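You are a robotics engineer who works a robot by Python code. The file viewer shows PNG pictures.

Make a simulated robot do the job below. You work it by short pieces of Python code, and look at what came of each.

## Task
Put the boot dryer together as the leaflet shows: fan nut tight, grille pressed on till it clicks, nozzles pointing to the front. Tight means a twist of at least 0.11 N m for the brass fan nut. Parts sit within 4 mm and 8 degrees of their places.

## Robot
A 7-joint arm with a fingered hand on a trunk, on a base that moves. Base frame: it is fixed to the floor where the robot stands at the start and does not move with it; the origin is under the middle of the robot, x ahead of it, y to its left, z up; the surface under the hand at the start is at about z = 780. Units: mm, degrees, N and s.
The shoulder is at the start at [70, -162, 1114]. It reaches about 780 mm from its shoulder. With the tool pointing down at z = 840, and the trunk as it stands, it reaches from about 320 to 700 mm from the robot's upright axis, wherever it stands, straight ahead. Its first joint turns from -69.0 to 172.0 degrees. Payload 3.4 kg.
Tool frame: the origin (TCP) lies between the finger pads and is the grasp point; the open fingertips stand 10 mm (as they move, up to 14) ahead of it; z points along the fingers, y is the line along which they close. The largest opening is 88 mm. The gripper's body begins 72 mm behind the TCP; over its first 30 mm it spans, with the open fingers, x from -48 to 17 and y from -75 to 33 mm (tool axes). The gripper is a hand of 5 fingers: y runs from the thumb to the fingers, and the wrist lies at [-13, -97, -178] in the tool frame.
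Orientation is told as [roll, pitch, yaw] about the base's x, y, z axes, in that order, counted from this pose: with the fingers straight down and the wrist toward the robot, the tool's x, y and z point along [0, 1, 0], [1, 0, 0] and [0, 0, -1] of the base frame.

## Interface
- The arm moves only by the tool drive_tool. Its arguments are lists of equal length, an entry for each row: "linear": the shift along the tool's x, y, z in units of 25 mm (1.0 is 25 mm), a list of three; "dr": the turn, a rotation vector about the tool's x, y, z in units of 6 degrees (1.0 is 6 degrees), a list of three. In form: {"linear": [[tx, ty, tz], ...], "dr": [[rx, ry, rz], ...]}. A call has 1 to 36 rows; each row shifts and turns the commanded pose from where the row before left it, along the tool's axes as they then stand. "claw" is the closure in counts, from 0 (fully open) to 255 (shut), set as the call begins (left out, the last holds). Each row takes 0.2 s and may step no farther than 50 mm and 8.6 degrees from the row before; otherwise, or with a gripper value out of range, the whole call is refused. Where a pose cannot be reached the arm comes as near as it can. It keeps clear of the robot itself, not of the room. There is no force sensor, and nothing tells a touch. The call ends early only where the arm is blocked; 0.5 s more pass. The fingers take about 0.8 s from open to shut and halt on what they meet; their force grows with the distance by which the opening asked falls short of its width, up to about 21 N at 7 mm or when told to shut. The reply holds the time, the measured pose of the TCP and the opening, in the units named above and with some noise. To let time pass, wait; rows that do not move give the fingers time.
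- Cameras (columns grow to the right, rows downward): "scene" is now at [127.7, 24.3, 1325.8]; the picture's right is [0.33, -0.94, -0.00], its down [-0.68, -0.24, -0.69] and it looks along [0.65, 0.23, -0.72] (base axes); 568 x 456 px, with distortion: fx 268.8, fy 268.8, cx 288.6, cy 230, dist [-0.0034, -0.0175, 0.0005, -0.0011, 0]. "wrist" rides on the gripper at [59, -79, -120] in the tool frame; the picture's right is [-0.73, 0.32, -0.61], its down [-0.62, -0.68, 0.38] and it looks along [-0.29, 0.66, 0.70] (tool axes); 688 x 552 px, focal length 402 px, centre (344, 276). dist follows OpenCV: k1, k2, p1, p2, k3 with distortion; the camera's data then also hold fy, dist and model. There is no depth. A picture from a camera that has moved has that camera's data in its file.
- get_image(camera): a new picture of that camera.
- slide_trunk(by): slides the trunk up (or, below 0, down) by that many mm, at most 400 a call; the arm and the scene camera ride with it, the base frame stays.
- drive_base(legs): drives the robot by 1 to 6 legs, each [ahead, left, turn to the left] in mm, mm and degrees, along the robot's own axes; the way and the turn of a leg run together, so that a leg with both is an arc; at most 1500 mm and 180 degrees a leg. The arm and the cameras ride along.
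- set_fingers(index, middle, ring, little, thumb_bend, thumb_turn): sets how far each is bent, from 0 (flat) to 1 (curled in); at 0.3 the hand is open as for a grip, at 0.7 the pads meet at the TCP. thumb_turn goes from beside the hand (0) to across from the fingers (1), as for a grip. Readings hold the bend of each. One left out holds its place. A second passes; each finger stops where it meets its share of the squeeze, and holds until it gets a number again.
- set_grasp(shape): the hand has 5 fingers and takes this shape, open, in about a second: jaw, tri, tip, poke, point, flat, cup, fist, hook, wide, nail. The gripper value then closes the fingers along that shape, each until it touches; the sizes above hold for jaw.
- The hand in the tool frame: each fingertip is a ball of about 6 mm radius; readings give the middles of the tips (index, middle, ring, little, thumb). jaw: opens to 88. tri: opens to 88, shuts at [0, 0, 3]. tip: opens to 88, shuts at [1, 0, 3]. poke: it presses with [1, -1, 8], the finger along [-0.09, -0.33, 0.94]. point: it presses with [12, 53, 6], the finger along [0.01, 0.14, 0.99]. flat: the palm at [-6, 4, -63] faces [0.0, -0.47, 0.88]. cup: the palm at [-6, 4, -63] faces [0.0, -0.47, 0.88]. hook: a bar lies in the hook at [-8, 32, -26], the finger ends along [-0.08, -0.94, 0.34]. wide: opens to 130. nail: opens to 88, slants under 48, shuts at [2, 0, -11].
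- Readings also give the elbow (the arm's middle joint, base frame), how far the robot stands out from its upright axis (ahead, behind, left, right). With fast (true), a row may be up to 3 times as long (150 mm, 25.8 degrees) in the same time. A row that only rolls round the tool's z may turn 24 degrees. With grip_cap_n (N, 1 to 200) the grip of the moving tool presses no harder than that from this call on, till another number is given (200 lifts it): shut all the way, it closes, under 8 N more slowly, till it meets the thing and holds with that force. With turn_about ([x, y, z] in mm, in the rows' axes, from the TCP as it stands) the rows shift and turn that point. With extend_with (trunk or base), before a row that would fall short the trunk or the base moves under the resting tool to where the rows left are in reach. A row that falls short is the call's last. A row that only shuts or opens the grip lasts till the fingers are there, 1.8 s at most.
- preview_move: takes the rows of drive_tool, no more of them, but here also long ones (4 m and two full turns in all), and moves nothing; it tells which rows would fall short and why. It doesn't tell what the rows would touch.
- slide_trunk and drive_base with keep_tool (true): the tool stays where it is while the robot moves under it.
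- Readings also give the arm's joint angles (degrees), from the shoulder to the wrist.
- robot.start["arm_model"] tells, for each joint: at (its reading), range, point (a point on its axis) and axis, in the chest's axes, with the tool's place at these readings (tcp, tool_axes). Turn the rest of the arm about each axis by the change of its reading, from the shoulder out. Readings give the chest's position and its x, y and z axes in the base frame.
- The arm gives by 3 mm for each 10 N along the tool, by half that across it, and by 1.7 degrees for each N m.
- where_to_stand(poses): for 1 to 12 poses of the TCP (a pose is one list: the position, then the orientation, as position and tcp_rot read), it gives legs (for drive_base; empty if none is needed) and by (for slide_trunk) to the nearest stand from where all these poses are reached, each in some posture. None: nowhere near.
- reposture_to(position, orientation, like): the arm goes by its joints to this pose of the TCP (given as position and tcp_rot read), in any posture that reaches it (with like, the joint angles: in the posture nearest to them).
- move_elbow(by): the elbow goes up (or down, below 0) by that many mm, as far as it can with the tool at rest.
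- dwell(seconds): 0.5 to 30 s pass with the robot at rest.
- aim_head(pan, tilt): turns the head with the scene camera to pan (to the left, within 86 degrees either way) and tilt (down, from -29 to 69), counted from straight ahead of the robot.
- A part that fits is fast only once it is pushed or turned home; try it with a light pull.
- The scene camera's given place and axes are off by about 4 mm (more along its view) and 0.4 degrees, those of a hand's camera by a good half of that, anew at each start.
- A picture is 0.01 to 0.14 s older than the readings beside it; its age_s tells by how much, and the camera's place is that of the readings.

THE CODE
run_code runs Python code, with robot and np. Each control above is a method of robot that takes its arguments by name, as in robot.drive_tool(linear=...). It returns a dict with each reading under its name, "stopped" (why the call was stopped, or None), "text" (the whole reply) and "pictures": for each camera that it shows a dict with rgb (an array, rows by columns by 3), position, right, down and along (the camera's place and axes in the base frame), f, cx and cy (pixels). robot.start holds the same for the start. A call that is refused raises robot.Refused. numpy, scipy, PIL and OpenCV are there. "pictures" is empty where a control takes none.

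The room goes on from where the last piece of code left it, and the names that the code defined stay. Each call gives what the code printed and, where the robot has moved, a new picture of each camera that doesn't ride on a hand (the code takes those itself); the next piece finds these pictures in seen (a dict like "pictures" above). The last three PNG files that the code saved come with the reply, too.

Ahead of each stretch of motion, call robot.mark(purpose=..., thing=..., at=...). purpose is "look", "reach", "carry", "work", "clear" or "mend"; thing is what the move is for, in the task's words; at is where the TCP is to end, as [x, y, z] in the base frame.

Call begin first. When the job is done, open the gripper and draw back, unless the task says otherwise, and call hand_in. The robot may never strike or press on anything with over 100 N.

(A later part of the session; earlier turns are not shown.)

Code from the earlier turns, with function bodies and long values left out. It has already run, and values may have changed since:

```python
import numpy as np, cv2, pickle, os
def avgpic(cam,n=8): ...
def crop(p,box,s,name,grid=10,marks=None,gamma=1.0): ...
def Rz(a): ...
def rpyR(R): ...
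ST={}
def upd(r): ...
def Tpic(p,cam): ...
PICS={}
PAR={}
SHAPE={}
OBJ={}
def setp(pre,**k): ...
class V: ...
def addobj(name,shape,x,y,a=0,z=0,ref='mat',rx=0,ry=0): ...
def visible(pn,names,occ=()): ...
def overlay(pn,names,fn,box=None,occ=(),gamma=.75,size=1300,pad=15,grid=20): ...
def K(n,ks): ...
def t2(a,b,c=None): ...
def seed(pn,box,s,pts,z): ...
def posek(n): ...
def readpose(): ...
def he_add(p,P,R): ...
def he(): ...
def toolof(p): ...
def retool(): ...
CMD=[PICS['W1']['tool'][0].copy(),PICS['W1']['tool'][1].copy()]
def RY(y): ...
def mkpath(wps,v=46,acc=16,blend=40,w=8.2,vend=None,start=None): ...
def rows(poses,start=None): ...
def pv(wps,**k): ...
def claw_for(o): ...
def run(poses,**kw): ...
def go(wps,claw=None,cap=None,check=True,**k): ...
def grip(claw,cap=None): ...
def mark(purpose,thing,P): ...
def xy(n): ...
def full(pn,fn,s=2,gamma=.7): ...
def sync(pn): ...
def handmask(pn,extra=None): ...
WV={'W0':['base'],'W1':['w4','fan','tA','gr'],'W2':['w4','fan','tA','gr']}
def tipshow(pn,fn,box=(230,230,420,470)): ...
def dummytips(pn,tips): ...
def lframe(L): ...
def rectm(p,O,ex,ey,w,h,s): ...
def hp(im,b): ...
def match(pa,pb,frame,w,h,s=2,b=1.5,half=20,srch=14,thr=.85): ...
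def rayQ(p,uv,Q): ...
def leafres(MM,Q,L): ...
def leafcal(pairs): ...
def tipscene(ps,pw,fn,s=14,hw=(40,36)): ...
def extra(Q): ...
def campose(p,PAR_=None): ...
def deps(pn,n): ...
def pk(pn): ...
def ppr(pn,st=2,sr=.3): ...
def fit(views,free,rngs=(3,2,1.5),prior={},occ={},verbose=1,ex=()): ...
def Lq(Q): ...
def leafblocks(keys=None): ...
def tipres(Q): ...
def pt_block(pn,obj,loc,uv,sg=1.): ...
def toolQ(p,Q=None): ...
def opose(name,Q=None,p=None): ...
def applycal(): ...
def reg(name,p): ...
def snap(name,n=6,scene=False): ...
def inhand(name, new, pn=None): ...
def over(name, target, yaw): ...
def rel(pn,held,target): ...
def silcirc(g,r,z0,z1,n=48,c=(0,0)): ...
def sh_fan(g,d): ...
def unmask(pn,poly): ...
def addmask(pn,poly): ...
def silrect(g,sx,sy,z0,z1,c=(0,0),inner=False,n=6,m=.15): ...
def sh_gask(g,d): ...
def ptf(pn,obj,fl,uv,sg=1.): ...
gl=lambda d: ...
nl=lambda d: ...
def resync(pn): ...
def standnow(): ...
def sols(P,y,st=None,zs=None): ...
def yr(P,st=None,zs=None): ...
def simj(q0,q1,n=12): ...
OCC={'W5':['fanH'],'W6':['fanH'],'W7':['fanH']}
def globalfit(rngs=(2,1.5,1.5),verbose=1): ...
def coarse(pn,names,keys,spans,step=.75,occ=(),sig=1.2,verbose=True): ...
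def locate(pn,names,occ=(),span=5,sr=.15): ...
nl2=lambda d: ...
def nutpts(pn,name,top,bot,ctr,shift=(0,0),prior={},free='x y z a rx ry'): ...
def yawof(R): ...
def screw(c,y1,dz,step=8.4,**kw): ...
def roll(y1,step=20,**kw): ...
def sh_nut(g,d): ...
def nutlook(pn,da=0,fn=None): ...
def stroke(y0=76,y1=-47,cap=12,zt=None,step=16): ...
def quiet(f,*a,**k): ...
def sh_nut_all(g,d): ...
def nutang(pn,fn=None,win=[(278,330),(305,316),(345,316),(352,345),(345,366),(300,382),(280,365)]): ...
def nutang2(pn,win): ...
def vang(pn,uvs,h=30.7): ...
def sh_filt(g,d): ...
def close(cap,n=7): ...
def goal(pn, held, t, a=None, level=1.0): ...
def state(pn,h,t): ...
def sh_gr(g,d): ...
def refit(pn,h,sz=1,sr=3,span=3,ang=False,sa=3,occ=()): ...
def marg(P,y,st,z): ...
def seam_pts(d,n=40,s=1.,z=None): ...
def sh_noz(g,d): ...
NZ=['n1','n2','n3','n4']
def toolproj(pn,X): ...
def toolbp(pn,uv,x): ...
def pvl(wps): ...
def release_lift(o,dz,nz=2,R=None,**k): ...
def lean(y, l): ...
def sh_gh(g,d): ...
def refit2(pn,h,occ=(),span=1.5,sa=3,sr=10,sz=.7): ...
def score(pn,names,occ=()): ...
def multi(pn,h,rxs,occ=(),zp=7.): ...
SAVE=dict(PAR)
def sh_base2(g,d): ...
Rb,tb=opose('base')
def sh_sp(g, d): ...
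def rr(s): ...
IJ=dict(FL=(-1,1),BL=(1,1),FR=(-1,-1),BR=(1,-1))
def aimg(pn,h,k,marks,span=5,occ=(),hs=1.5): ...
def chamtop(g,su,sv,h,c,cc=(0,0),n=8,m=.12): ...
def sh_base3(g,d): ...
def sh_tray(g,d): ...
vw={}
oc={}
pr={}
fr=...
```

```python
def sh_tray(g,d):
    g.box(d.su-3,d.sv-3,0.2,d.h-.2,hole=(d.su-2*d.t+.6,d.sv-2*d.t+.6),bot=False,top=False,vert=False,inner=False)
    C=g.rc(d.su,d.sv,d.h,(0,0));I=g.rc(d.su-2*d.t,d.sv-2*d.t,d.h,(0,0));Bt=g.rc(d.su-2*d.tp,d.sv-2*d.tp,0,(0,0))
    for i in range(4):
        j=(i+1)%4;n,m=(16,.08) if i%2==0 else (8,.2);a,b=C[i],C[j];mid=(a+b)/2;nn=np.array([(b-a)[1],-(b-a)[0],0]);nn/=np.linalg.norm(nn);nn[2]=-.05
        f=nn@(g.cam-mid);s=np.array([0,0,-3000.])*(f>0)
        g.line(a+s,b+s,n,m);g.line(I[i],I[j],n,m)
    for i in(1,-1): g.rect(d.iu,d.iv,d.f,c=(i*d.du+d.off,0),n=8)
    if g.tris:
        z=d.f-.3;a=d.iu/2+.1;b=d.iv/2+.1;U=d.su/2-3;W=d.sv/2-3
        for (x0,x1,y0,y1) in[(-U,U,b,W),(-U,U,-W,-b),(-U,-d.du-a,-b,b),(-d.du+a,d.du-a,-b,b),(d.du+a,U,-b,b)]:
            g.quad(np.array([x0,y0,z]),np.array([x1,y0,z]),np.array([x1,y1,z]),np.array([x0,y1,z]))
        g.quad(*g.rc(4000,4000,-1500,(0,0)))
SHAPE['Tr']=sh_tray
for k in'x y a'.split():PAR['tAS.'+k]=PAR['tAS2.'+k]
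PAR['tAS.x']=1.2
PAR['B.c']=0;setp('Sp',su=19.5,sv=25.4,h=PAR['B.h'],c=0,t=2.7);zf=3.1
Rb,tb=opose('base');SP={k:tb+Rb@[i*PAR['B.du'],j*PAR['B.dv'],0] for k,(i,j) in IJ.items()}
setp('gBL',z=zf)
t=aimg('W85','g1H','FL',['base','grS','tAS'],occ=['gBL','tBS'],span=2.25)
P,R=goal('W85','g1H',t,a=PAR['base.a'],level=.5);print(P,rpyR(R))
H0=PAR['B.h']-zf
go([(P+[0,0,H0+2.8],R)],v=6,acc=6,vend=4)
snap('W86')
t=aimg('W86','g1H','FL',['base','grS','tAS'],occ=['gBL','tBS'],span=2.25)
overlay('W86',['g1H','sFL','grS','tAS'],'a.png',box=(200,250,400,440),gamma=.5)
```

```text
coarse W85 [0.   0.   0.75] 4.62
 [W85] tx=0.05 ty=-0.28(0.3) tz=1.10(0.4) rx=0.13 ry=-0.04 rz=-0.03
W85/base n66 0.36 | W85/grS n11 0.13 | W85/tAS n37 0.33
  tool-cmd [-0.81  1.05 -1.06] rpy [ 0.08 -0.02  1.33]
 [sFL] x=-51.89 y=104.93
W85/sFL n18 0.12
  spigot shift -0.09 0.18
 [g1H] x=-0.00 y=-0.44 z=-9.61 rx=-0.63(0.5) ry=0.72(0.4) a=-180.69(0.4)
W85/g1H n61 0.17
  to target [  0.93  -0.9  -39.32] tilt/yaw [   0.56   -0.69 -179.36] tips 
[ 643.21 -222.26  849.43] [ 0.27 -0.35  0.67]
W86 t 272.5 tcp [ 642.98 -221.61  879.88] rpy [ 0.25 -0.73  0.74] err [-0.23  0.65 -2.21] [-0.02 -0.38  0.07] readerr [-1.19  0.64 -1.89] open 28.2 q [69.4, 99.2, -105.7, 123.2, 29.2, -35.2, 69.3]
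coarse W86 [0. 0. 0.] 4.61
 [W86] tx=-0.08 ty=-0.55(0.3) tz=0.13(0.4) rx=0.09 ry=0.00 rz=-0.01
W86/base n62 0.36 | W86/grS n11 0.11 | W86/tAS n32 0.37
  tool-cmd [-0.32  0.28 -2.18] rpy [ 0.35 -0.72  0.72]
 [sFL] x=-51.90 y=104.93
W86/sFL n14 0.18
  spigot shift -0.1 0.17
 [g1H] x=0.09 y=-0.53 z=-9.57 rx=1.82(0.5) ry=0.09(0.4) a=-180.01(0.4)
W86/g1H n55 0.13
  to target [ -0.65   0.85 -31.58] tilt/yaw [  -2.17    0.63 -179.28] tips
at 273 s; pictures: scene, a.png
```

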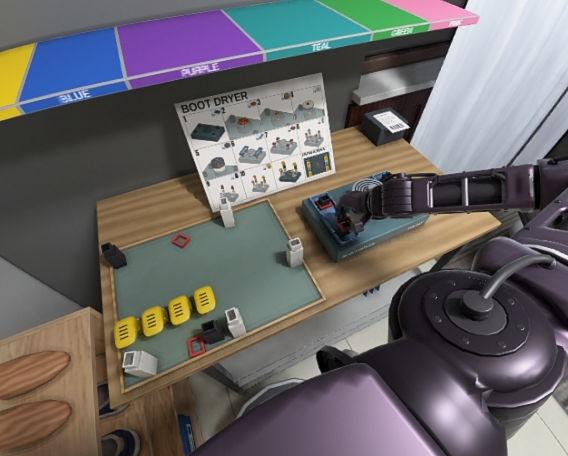

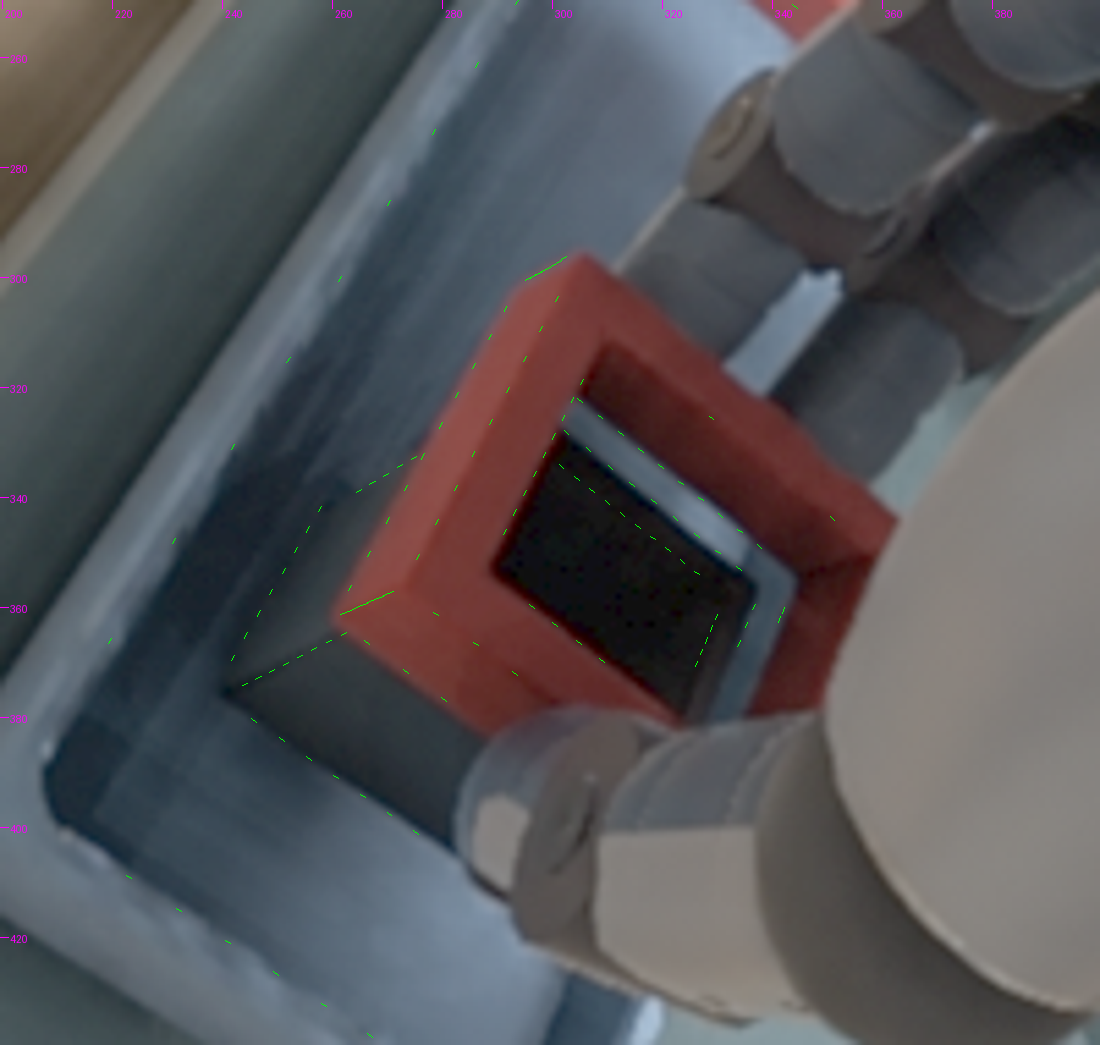

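```python
P,R=goal('W86','g1H',t,a=PAR['base.a'],level=.3);P[:2]=CMD[0][:2]+.8*(P[:2]-CMD[0][:2]);print(P,rpyR(R))
h0=CMD[0][2]-P[2]
run([(P+[0,0,h0],R),(P+[0,0,h0-2],R),(P+[0,0,h0-4.5],R),(P+[0,0,h0-6.5],R)])
snap('W87')
t=aimg('W87','g1H','FL',['base','grS','tAS'],occ=['gBL','tBS'],span=2.25)
overlay('W87',['g1H','sFL','grS','tAS'],'a.png',box=(200,250,400,440),gamma=.5)
```

```text
[ 642.72 -221.49  850.51] [-0.38 -0.16 -0.12]
W87 t 273.8 tcp [ 641.32 -220.14  873.98] rpy [-0.57 -0.26 -0.17] err [-1.4   1.35 -1.61] [-0.19 -0.1  -0.06] readerr [-0.22  2.33 -2.09] open 28.2 q [69.3, 98.1, -106.6, 123.5, 26.7, -37.1, 72.2]
coarse W87 [ 0.75 -0.75  0.  ] 4.59
 [W87] tx=0.55 ty=-0.43(0.3) tz=-0.08(0.4) rx=0.04 ry=-0.11 rz=-0.14
W87/base n64 0.52 | W87/grS n11 0.09 | W87/tAS n34 0.34
  tool-cmd [-0.76  0.81 -1.58] rpy [-0.53 -0.37 -0.31]
 [sFL] x=-51.56 y=104.80
W87/sFL n14 0.30
  spigot shift 0.24 0.05
 [g1H] x=-0.47(0.3) y=-0.13 z=-9.54 rx=3.59(0.6) ry=1.19(0.8) a=-180.34(0.4)
W87/g1H n45 0.09
  to target [  1.24  -0.83 -25.71] tilt/yaw [ -3.06  -0.83 179.37] tips
at 274 s; pictures: scene, a.png
```

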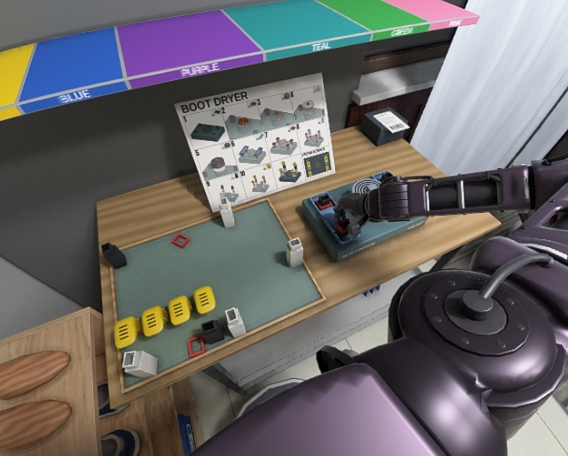

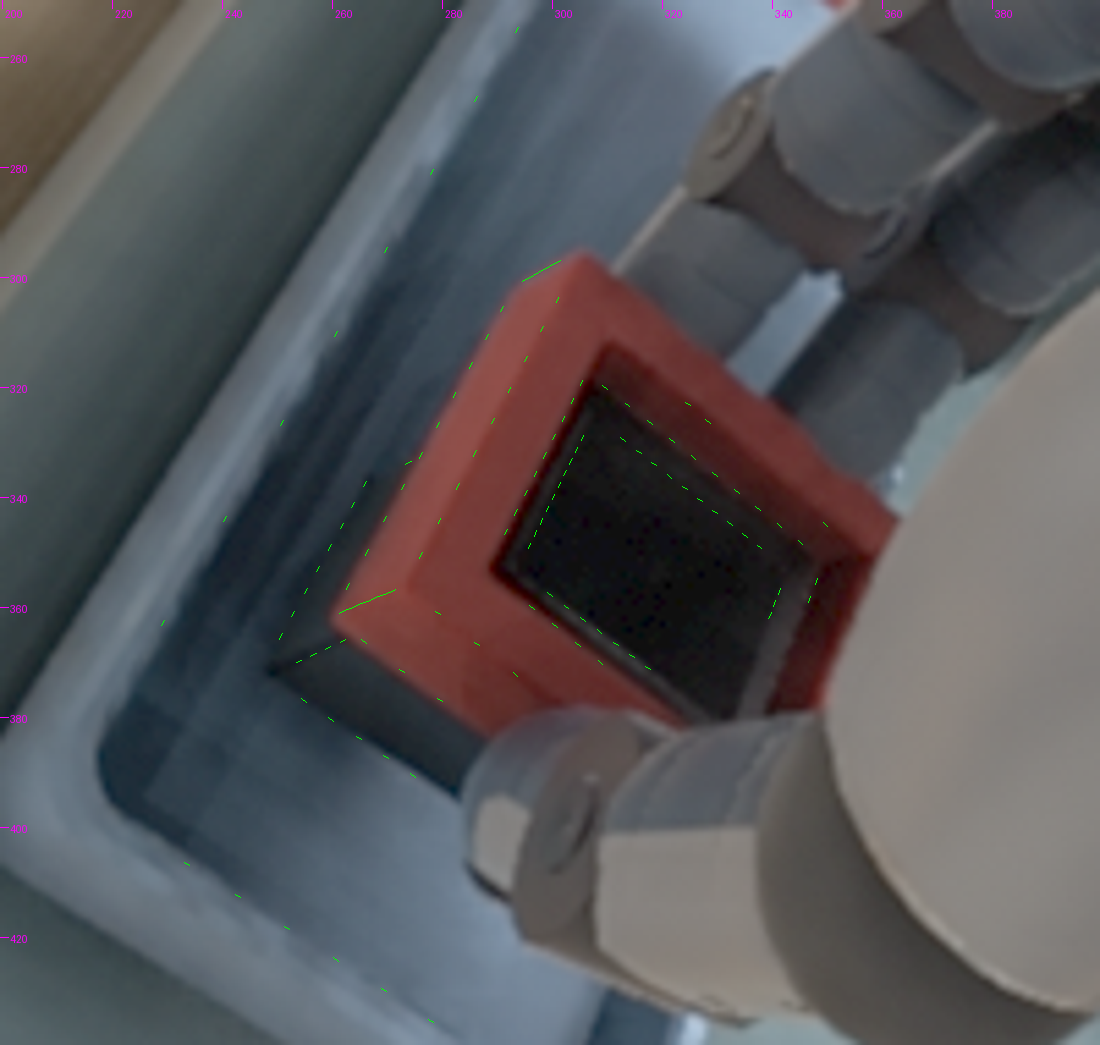

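```python
P,R=goal('W87','g1H',t,level=0);P[:2]=CMD[0][:2]+.5*(P[:2]-CMD[0][:2])
go([(P+[0,0,3.5],R)],v=9,acc=6,vend=4)
snap('W88')
mark('clear','red gasket',CMD[0]+[0,0,48])
release_lift(35,48,nz=2,v=20,acc=8,vend=18)
snap('W89')
addobj('gFL','Gh',-PAR['B.du'],PAR['B.dv'],0,zf,ref='base')
locate('W89',['base','grS','tAS'],occ=['grS','gBL','gFL','tBS'],span=4)
overlay('W89',['gFL','gBL','base','grS','tAS'],'a.png',box=(150,180,420,500),gamma=.5)
crop(PICS['W88'],(200,240,420,460),4.5,'b.png',gamma=.5)
```

```text
W88 t 275.1 tcp [ 643.39 -221.07  851.99] rpy [-0.59 -0.32 -0.18] err [ 0.05  0.83 -1.39] [-0.22 -0.16 -0.06] readerr [-0.5   1.12 -1.48] open 28.2 q [68.2, 95.3, -109.7, 120.7, 20.2, -35.3, 78.5]
W89 t 277.3 tcp [ 640.41 -221.41  901.13] rpy [-0.58 -0.36 -0.16] err [-2.92  0.49 -0.25] [-0.2  -0.2  -0.04] readerr [-1.88  0.93 -1.68] open 34.9 q [68.8, 101.2, -100.8, 126.3, 34.5, -39.3, 65.5]
coarse W89 [ 0.5  -0.25  0.5 ] 5.32
 [W89] tx=0.26 ty=-0.25 tz=-0.50(0.3) rx=-0.02 ry=-0.21 rz=-0.05
W89/base n124 0.34 | W89/grS n21 0.18 | W89/tAS n34 0.31
  tool-cmd [-2.28  0.12 -0.43] rpy [-0.6  -0.57 -0.21]
at 277 s; pictures: scene, a.png, b.png
```

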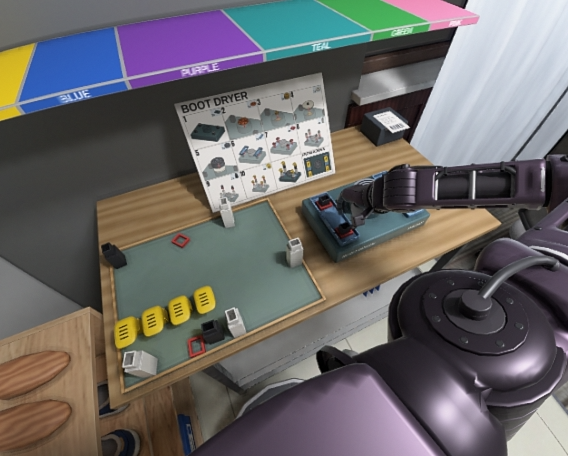

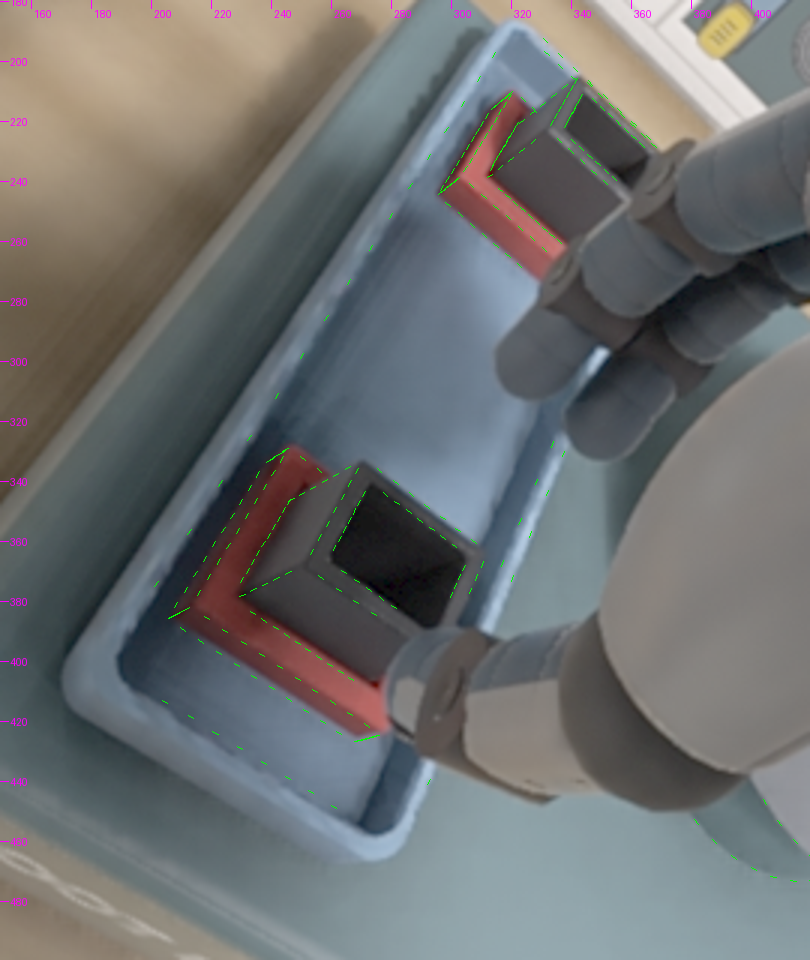

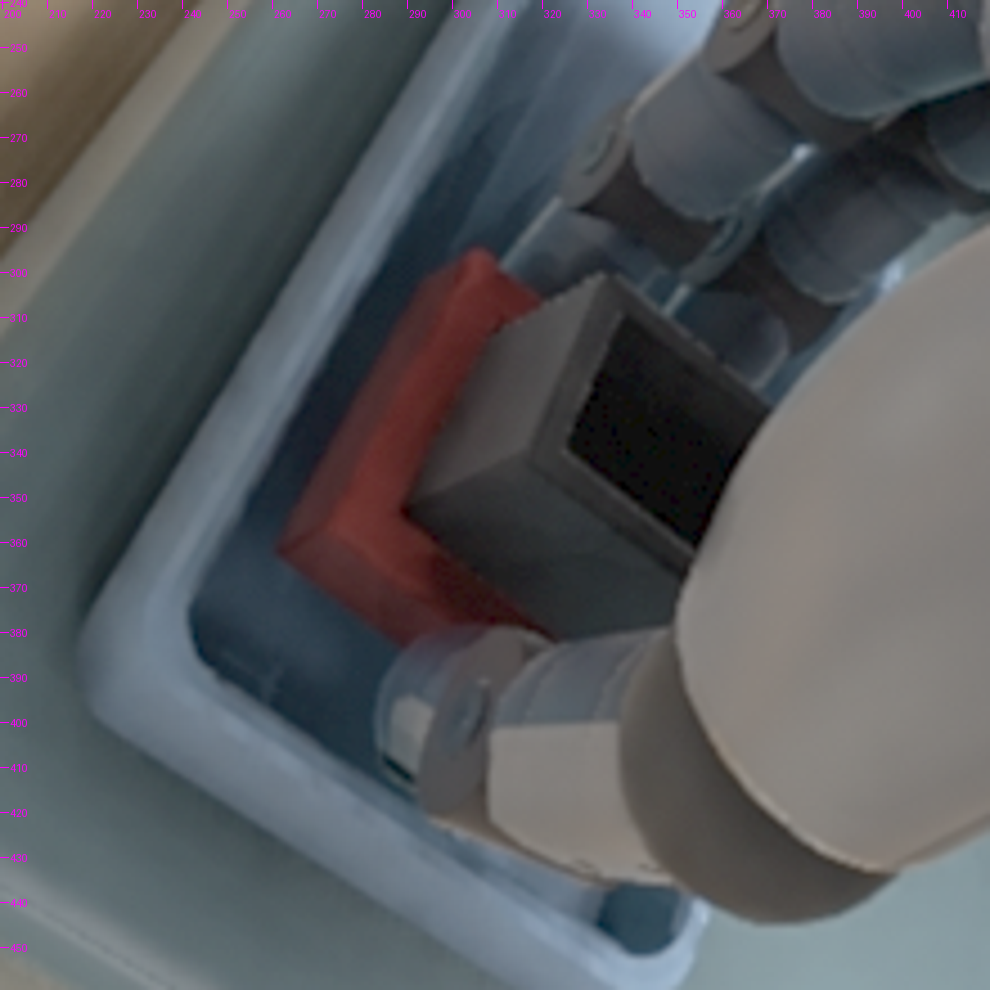

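```python
resync('W89');setp('tAS',x=-.8)
y2=PAR['g2.a'];L2=20;R2=lean(y2,L2);ey=Rz(y2)@[1,0,0]
c2=xy('g2');Pd=np.r_[(c2+ey*(1.5+15.5))[:2],797.0];print(Pd)
w=[(np.array([610,-60,925]),40),(np.r_[Pd[:2]+[8,-15],912],lean(y2-4,6)),(Pd+[0,0,55],R2)]
r=pv(w+[(Pd,R2),(Pd+ey*23,R2)],blend=30)
assert 'every row' in r['text']
mark('reach','red gasket',Pd)
r=upd(robot.set_grasp(shape='tip'));print(ST['fingertips'])
go(w,claw=claw_for(19),cap=200,blend=30)
snap('W90',scene=True);print(ST['fingertips'])
locate('W90',['g2','k1','w3','n2','n3','n4'],span=5)
overlay('W90',['g2','k1','w3','n2','n3','n4'],'a.png',box=(0,0,688,552))
```

```text
[547.87 215.93 797.  ]
17 rows: every row is in reach
fingertips at the last pose, as now bent (base frame): [[473.0, 383.0, 788.0], [486.0, 385.0, 793.0], [486.0, 356.0, 846.0], [493.0, 356.0, 854.0], [486.0, 338.0, 791.0]]
[[0.0, 48.7, 1.9], [-8.3, -2.2, -37.2], [-20.9, -6.0, -46.9], [-30.0, -6.6, -51.8], [0.4, -49.3, 0.3]]
W90 t 282.4 tcp [550.21 216.78 849.28] rpy [-20.24  -0.06  84.92] err [ 2.33  0.84 -2.72] [ 0.04 -0.24  0.11] readerr [ 4.89  2.92 -3.1 ] open 13.9 q [61.7, 27.7, -104.8, 128.8, 15.3, -65.2, 35.3]
[[-0.4, 14.5, 3.4], [-7.2, -2.7, -38.5], [-21.1, -5.7, -45.4], [-30.7, -6.6, -51.4], [-0.5, -16.1, 2.9]]
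coarse W90 [-0.5  -0.5   0.25] 4.95
 [W90] tx=0.20 ty=-0.63 tz=-0.30 rx=0.16 ry=0.06 rz=0.08
W90/g2 n43 0.18 | W90/k1 n29 0.69 | W90/w3 n51 0.42 | W90/n2 n45 0.19 | W90/n3 n7 1.36 | W90/n4 n1 0.21
  tool-cmd [ 2.34  0.61 -2.93] rpy [-20.17  -0.21  85.  ]
at 282 s; pictures: scene, a.png
```

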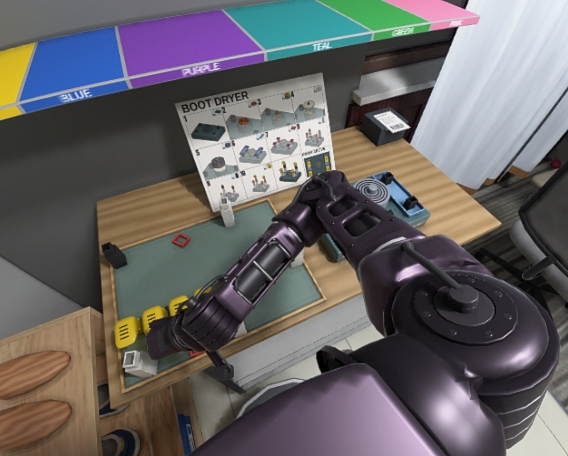

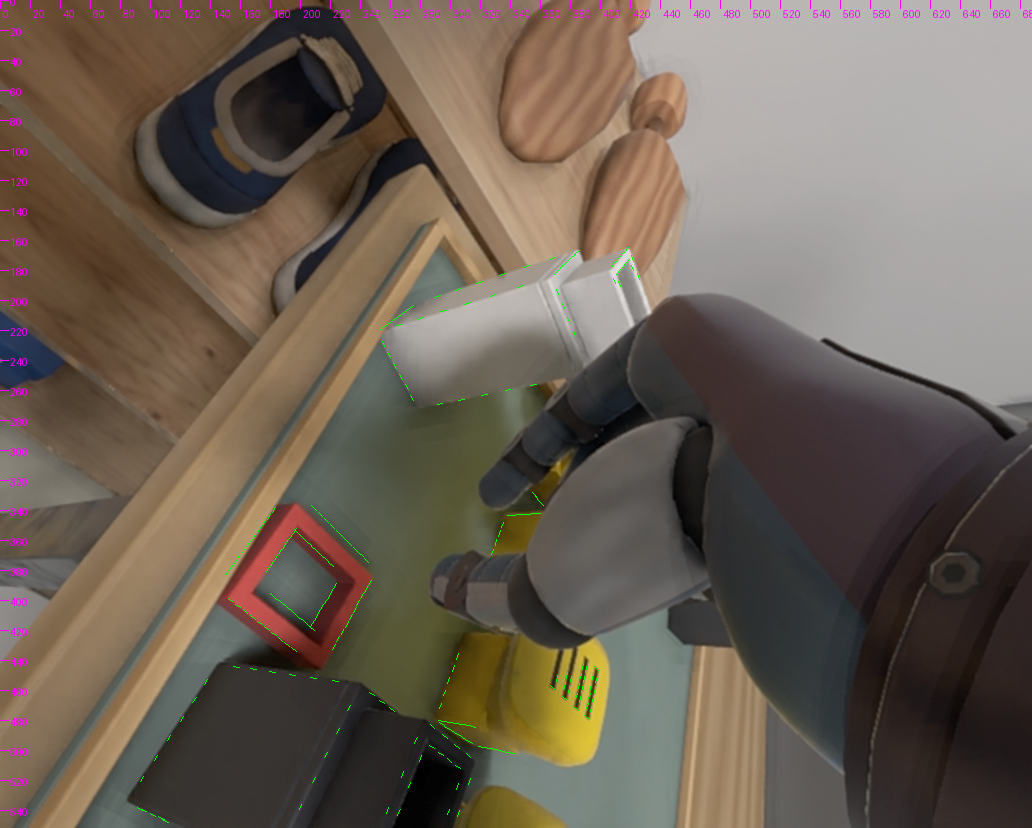

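```python
coarse('W90',['g2'],posek('g2'),[4,5,6],step=[.75,.75,1.5])
coarse('W90',['k1'],posek('k1'),[2,2,4.5],step=[.5,.5,1.5])
vw={'W90':['g2','k1','w3','n1','n2','n3'],'S2':['g2','k1','w3','w2'],'W67':['w2','k1','w3'],'W64':['w2']}
fit(vw,pk('W90')+posek('g2')+posek('k1')+posek('w3')+posek('w2'),rngs=(3,2,1.5),prior=ppr('W90',1.3,.12),occ={'W67':NZ,'S2':NZ})
overlay('W90',['g2','k1','w3','n1','n2','n3'],'a.png',box=(70,150,440,552),gamma=.6)
overlay('S2',['g2','k1','w3','w2'],'b.png',box=(115,295,255,390),gamma=.7)
```

```text
coarse W90 [ 0.5  -2.75  1.5 ] 5.85
coarse W90 [ 0.  0. -3.] 4.54
 [W90] tx=1.07 ty=0.29(0.3) tz=-0.67 rx=0.06 ry=0.08 rz=-0.02 [g2] x=546.72 y=196.69 a=85.10(0.3) [k1] x=550.89 y=153.69 a=-4.89(0.4) [w3] x=546.53 y=295.18 a=74.00(0.4) [w2] x=545.21 y=103.75(0.3) a=85.63(0.4)
W90/g2 n64 0.16 | W90/k1 n30 0.45 | W90/w3 n50 0.32 | W90/n2 n46 0.15 | W90/n3 n8 0.88 | W67/w2 n33 0.17 | W67/k1 n23 0.36 | W67/w3 n11 0.20 | W64/w2 n21 0.16
at 282 s; pictures: a.png, b.png
```

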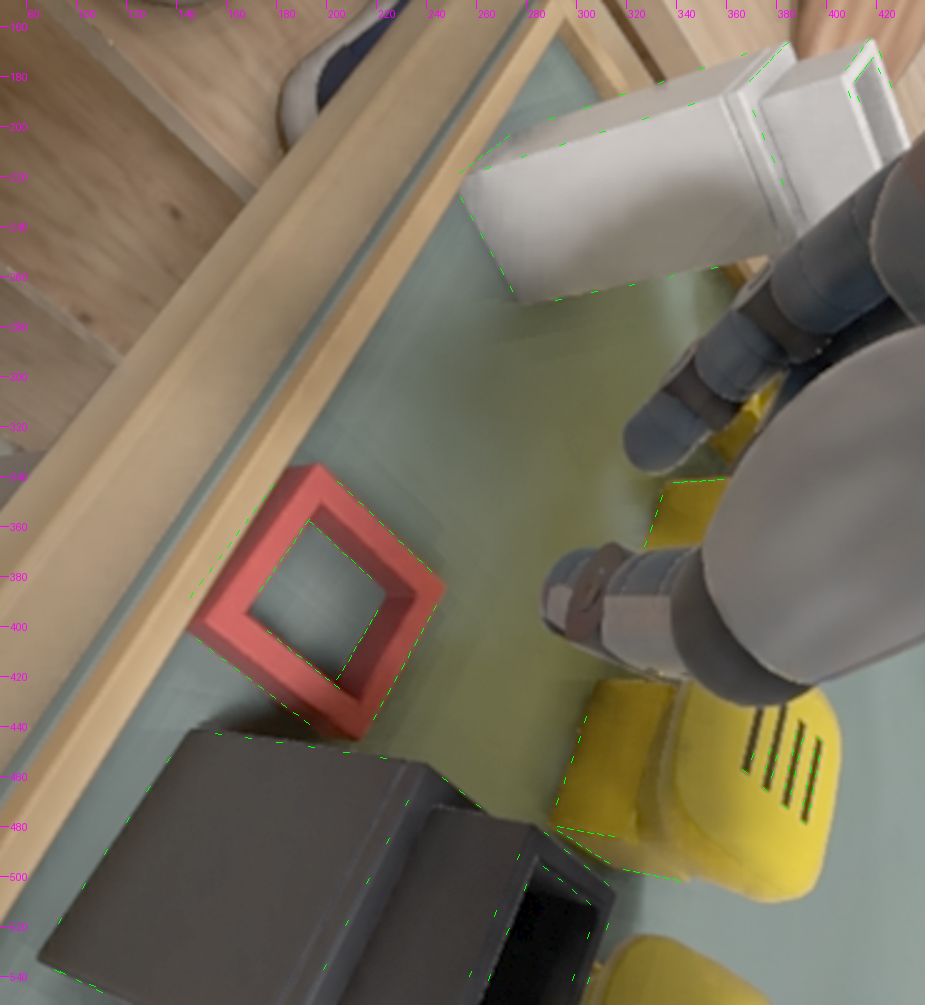

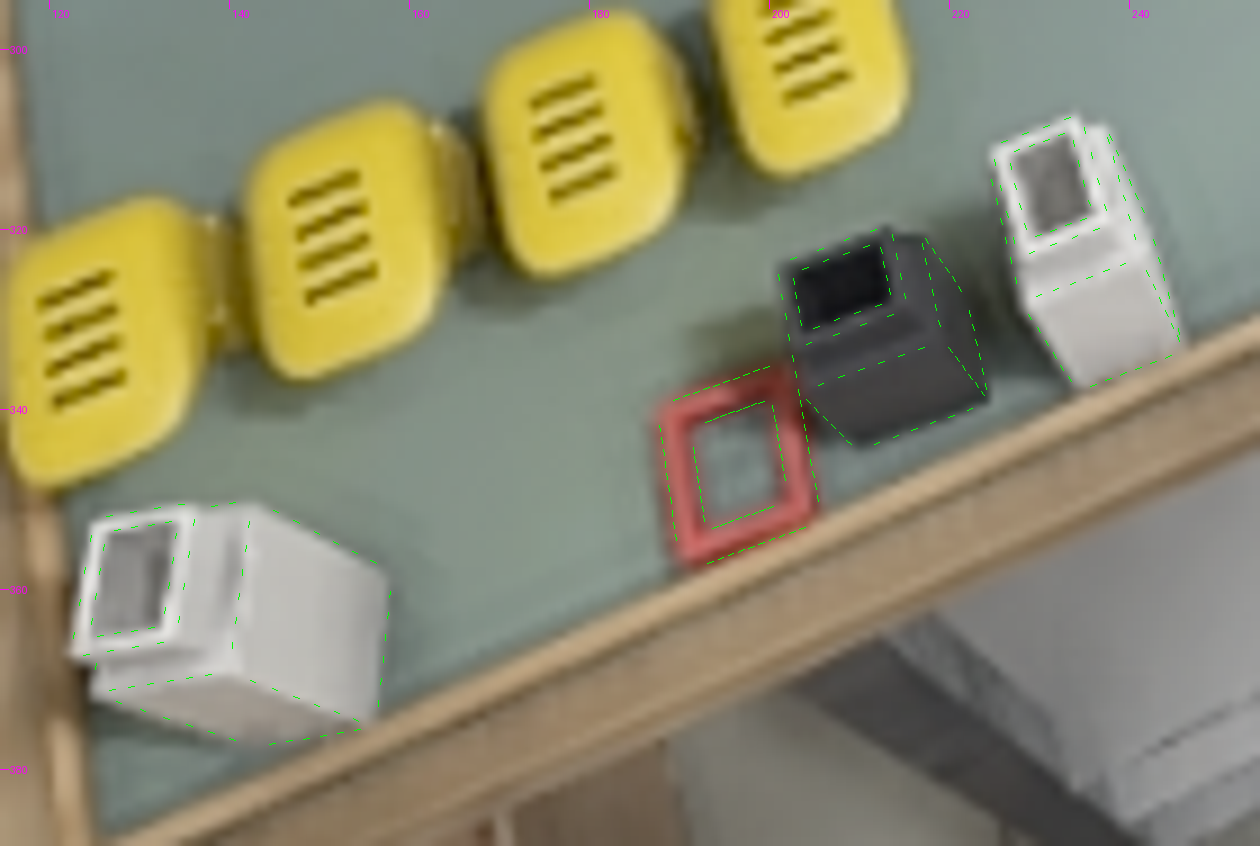

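```python
print(toolbp('W90',[[290,400],[310,412],[335,422],[375,432],[400,423],[460,395]],0).round(1))
c2=xy('g2');y2=PAR['g2.a'];R2=lean(y2,L2);ey=Rz(y2)@[1,0,0]
Pd=np.r_[(c2+ey*(1.2+15.7))[:2],797.2];print(Pd)
Rw,tw=opose('k1');d_=V(PAR,'Kt')
for su,sv,h in((d_.su,d_.sv,d_.h),(d_.pu,d_.pv,d_.h+d_.hp)):
    C=np.array([[i*su/2,sv/2,h] for i in(1,-1)])@Rw.T+tw
    print(((C-Pd)@R2).round(1))
Rw,tw=opose('w3');d_=V(PAR,'Wt')
C=np.array([[-d_.su/2,j*d_.sv/2,h] for j in(1,-1) for h in(40,75)])@Rw.T+tw
print(((C-Pd-ey*26)@R2).round(1))
```

```text
[[  0.  -20.2  10.2]
 [  0.  -28.3  -8.9]
 [  0.  -34.3 -26.2]
 [  0.  -39.8 -45.8]
 [  0.  -38.5 -54.2]
 [  0.  -34.3 -70.9]]
[548.17 213.53 797.2 ]
[[-34.7 -43.2 -33.7]
 [ -9.8 -43.2 -42.8]]
[[-37.5 -46.6 -51.4]
 [-19.  -46.6 -58.1]]
[[ 15.8  45.2 -37.1]
 [  3.8  45.2 -70. ]
 [-14.9  38.7 -25.9]
 [-26.9  38.7 -58.8]]
at 282 s; pictures: none, as the robot has not moved
```

```python
resync('W90')
go([(Pd+[0,0,32]+ey*.5,R2),(Pd+[0,0,.6]+ey*.3,R2)],v=14,acc=9,vend=4,blend=8)
snap('W91')
locate('W91',['g2','k1','w3','n2'],span=3)
print(rel('W91','g2',PICS['W91']['tool'][0]))
overlay('W91',['g2','k1','w3','n2'],'a.png',box=(150,100,560,552),gamma=.6)
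```

```text
W91 t 284.1 tcp [547.6  213.3  797.95] rpy [-20.33  -0.08  84.97] err [-0.6  -0.53  0.15] [ 0.05 -0.33 -0.13] readerr [-0.09 -0.75 -0.  ] open 13.9 q [55.8, 27.7, -108.0, 121.5, 7.3, -59.2, 36.2]
coarse W91 [ 0.75  0.   -0.75] 4.6
 [W91] tx=0.18 ty=-0.49 tz=-0.27 rx=0.03 ry=0.09 rz=0.01
W91/g2 n31 0.14 | W91/k1 n23 0.23 | W91/w3 n54 0.45 | W91/n2 n14 0.17
  tool-cmd [-0.58 -0.96 -0.25] rpy [-20.24  -0.09  84.98]
[ 0.89 16.18 10.91]
at 284 s; pictures: scene, a.png
```

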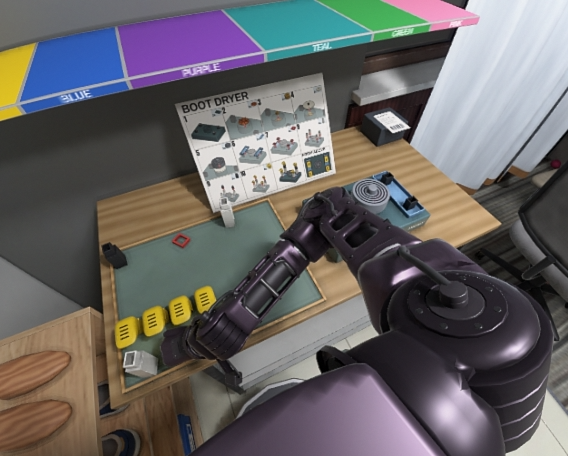

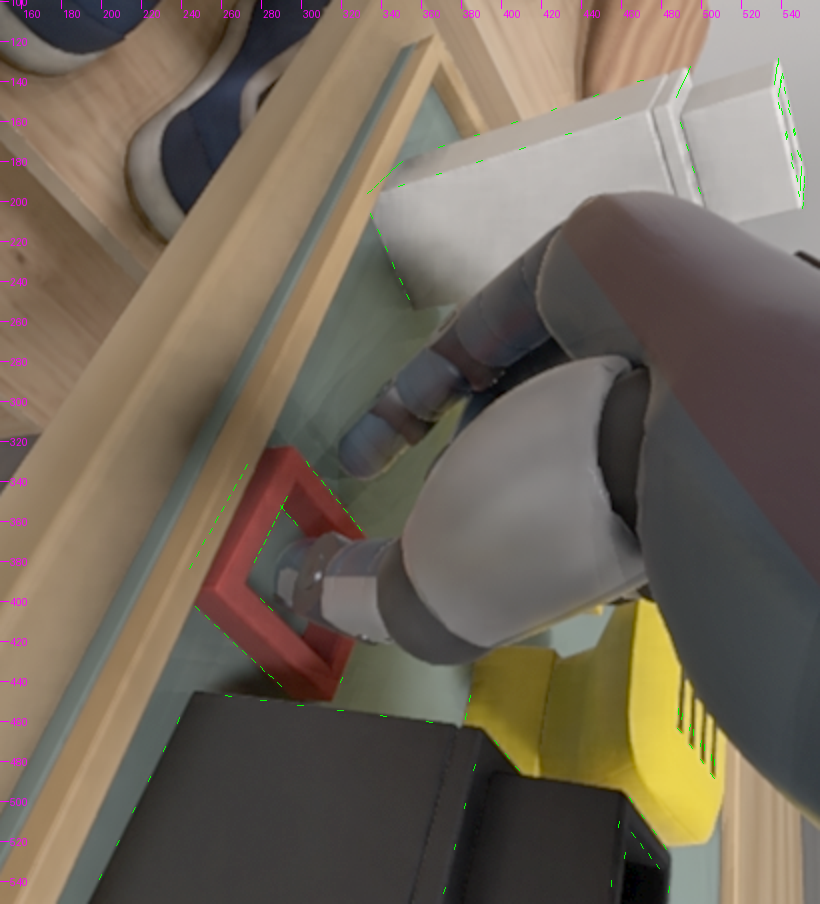

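```python
resync('W91')
P0=CMD[0]+[0,0,-.8];mark('work','red gasket',P0+ey*20.5)
ps=mkpath([(P0+ey*3,None),(P0+ey*20.5,None)],v=7,acc=4,vend=4,blend=2)
Pe=ps[-1][0];ps+=[(Pe.copy(),R2),(Pe-ey*2.5+[0,0,2],R2),(Pe-ey*4+[0,0,9],R2),(Pe-ey*9+[0,0,16],R2)]
run(ps,claw=claw_for(11))
snap('W92');print(ST['fingertips'])
locate('W92',['k1','w3','n2'],span=3)
setp('g2',x=PAR['g2.x']+ey[0]*21,y=PAR['g2.y']+ey[1]*21)
coarse('W92',['g2'],posek('g2'),[4,5,9],step=[.75,.75,1.5])
fit({'W92':['g2']},posek('g2'))
overlay('W92',['g2','k1','w3','n2'],'a.png',box=(150,100,560,552),gamma=.6)
```

```text
W92 t 286.4 tcp [549.05 223.38 814.28] rpy [-20.25  -0.13  84.89] err [ 0.45 -0.94  1.53] [ 0.1  -0.26 -0.21] readerr [0.71 0.7  0.65] open 13.0 q [57.2, 26.0, -106.4, 122.5, 10.3, -61.5, 35.4]
[[-0.1, 10.7, 3.2], [-6.9, -2.7, -39.8], [-20.9, -6.2, -47.6], [-30.7, -6.6, -51.4], [0.0, -12.4, 1.8]]
coarse W92 [ 0.    0.75 -0.75] 4.96
 [W92] tx=-0.40 ty=0.29 tz=-1.31 rx=0.07 ry=-0.13 rz=-0.00
W92/k1 n16 0.27 | W92/w3 n38 0.33 | W92/n2 n61 1.03
  tool-cmd [ 0.25 -0.54  0.54] rpy [-20.37  -0.21  84.89]
coarse W92 [0.5  0.25 0.  ] 6.07
 [g2] x=548.88 y=217.90 a=86.10(0.4)
W92/g2 n55 0.14
at 286 s; pictures: scene, a.png
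```

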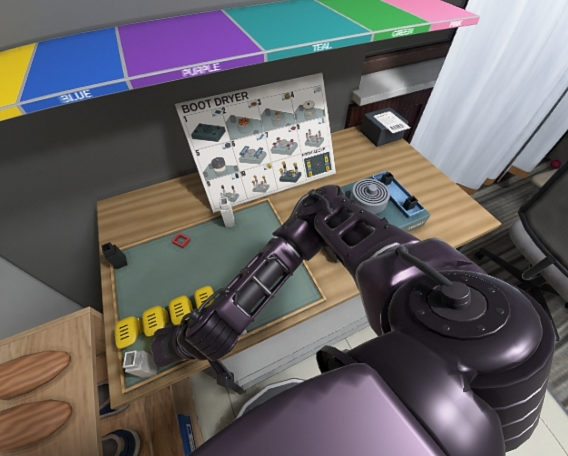

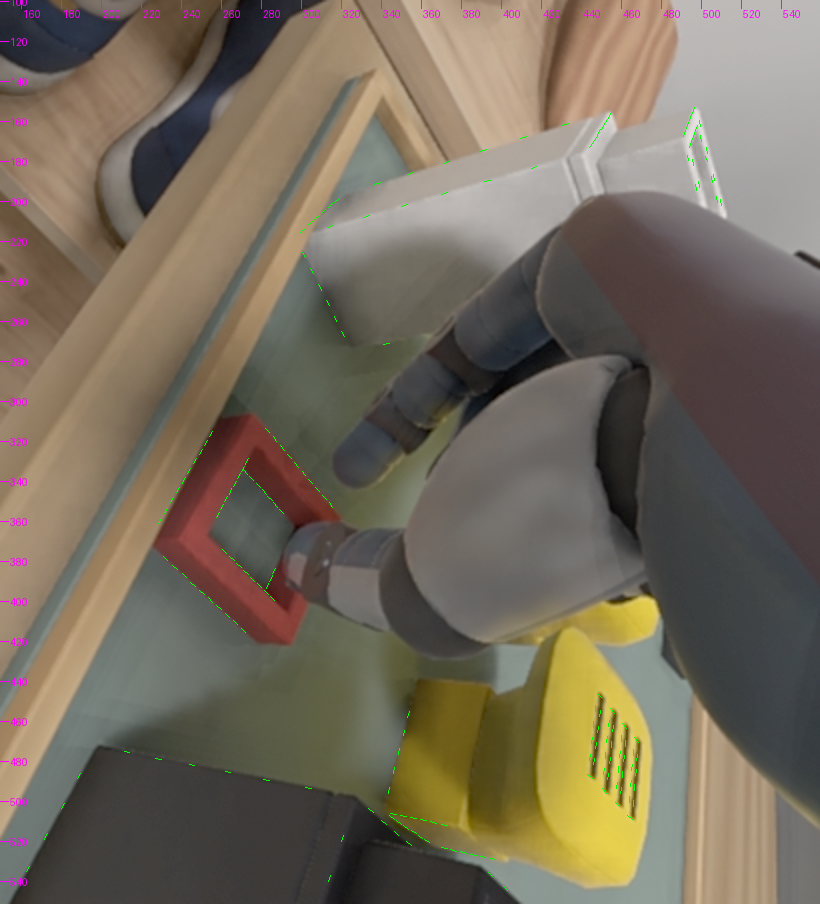

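```python
locate('W92',['k1','w3','n2'],occ=['n3','n1'],span=3)
old={k:PAR[k] for k in posek('n2')};print(old)
fit({'W92':['n2','k1','w3']},pk('W92')+posek('n2'),rngs=(4,3,2,1.5),prior=ppr('W92',1.5,.12))
print(PICS['W92']['tool'][0])
fit({'W92':['g2']},posek('g2'))
overlay('W92',['n2','k1'],'a.png',box=(280,400,500,552),gamma=.6)
sc=Tpic(avgpic('scene',8),'scene');reg('S3',sc);applycal()
crop(sc,(105,275,275,395),7.5,'b.png',grid=10,gamma=.8)
```

```text
coarse W92 [ 0.    0.75 -0.75] 4.96
 [W92] tx=-0.40 ty=0.29 tz=-1.31 rx=0.07 ry=-0.13 rz=-0.00
W92/k1 n16 0.27 | W92/w3 n38 0.33 | W92/n2 n61 1.03
  tool-cmd [ 0.25 -0.54  0.54] rpy [-20.37  -0.21  84.89]
{'n2.x': 640.2556666811593, 'n2.y': 203.34972993207262, 'n2.a': -0.19200807978577297}
 [W92] tx=0.26 ty=0.37 tz=-1.26(0.3) rx=0.04 ry=0.10 rz=0.03 [n2] x=640.36(0.3) y=203.31 a=-0.13(0.3)
W92/n2 n61 0.27 | W92/k1 n15 0.24 | W92/w3 n41 0.35
[549.12 223.89 812.9 ]
 [g2] x=548.77 y=217.79 a=86.05(0.4)
W92/g2 n55 0.12
at 286 s; pictures: a.png, b.png
```

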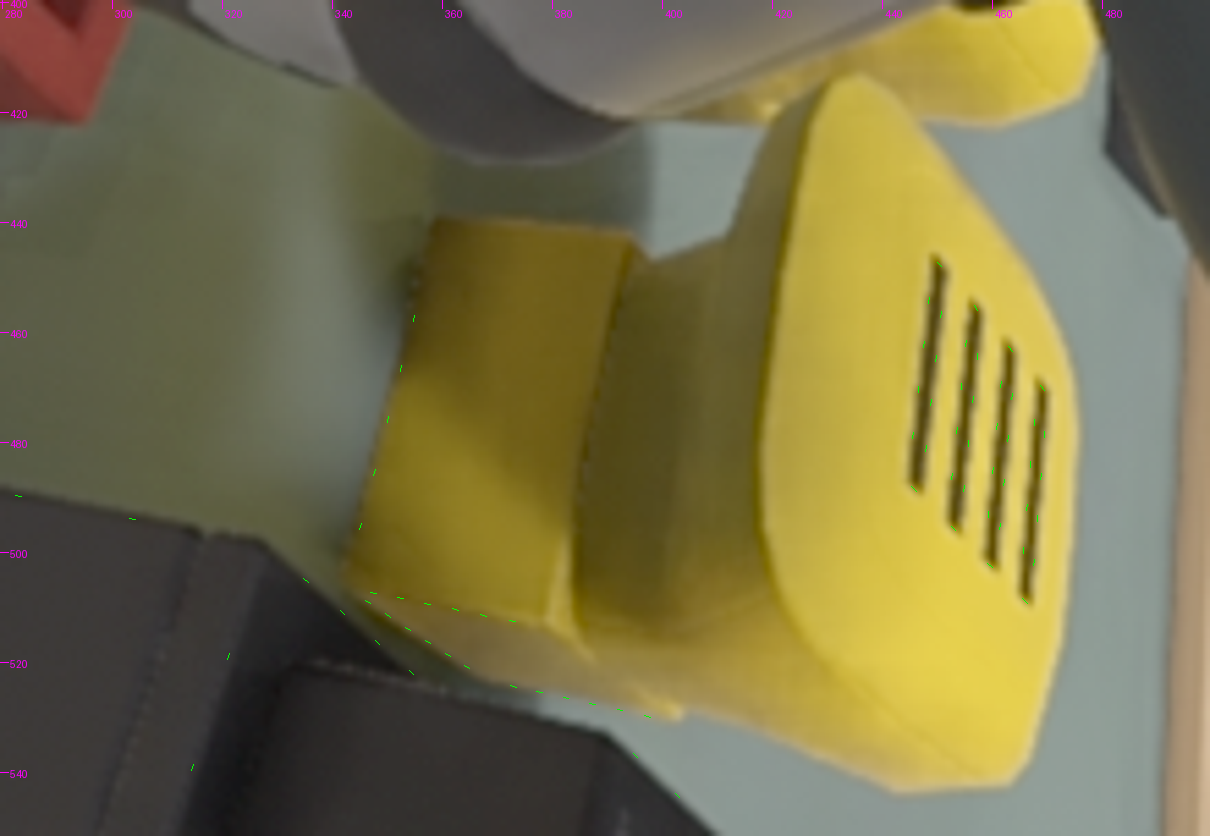

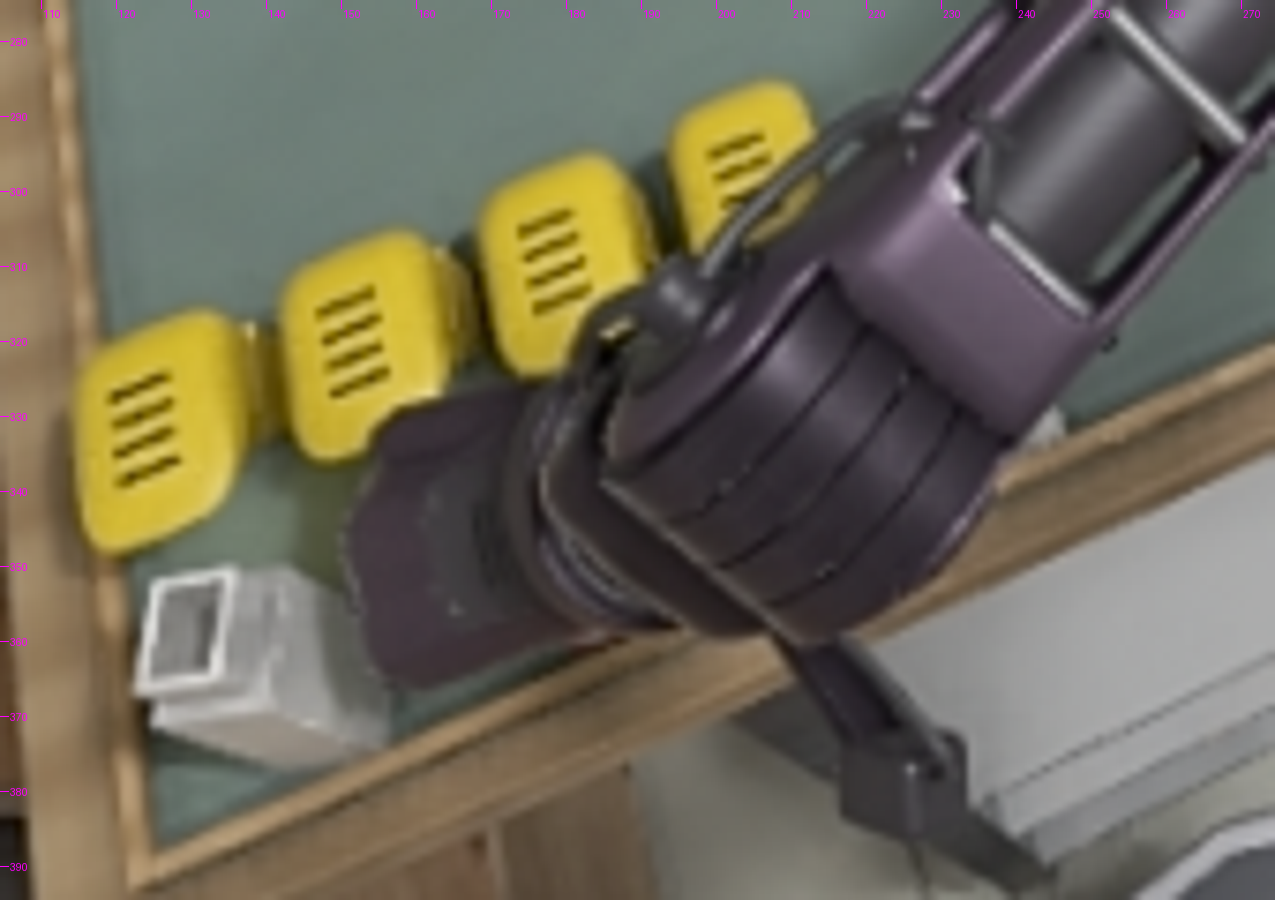

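```python
resync('W92')
c2=xy('g2');y2=PAR['g2.a'];R2=lean(y2,L2);ey=Rz(y2)@[1,0,0]
Pg=np.r_[(c2+ey*.7-R2@[0,0,2.8])[:2],796.9];print(Pg)
mark('reach','red gasket',Pg)
ps=[(CMD[0]*.5+.5*(Pg+[0,0,16]),R2),(Pg+[0,0,16],R2),(Pg+[0,0,15],R2),(Pg+[0,0,9],R2),(Pg+[0,0,3],R2),(Pg,R2)]
run(ps,claw=claw_for(37))
snap('W93');print(ST['fingertips'])
locate('W93',['g2','k1','w3','n2'],span=3)
print(rel('W93','g2',PICS['W93']['tool'][0]))
overlay('W93',['g2','k1','w3','n2'],'a.png',box=(150,100,560,552),gamma=.6)
```

```text
[547.87 218.55 796.9 ]
W93 t 287.9 tcp [546.19 218.84 798.05] rpy [-20.12  -0.04  85.91] err [-1.68  0.28  1.15] [ 0.03 -0.12 -0.15] readerr [0.02 2.7  0.4 ] open 37.8 q [55.5, 26.9, -107.2, 120.6, 8.3, -58.6, 34.7]
[[-0.3, 24.1, 2.9], [-7.0, -2.9, -39.3], [-21.0, -6.3, -45.4], [-30.7, -6.6, -51.4], [0.3, -24.6, 2.2]]
coarse W93 [ 0.75  0.   -0.75] 4.9
 [W93] tx=1.11 ty=0.15 tz=-0.45 rx=0.03 ry=0.06 rz=0.05
W93/g2 n32 0.22 | W93/k1 n18 0.08 | W93/w3 n55 0.43 | W93/n2 n36 0.33
  tool-cmd [-0.73  0.56  0.62] rpy [-20.05  -0.06  85.95]
[-1.64  1.32 10.87]
at 288 s; pictures: scene, a.png
```

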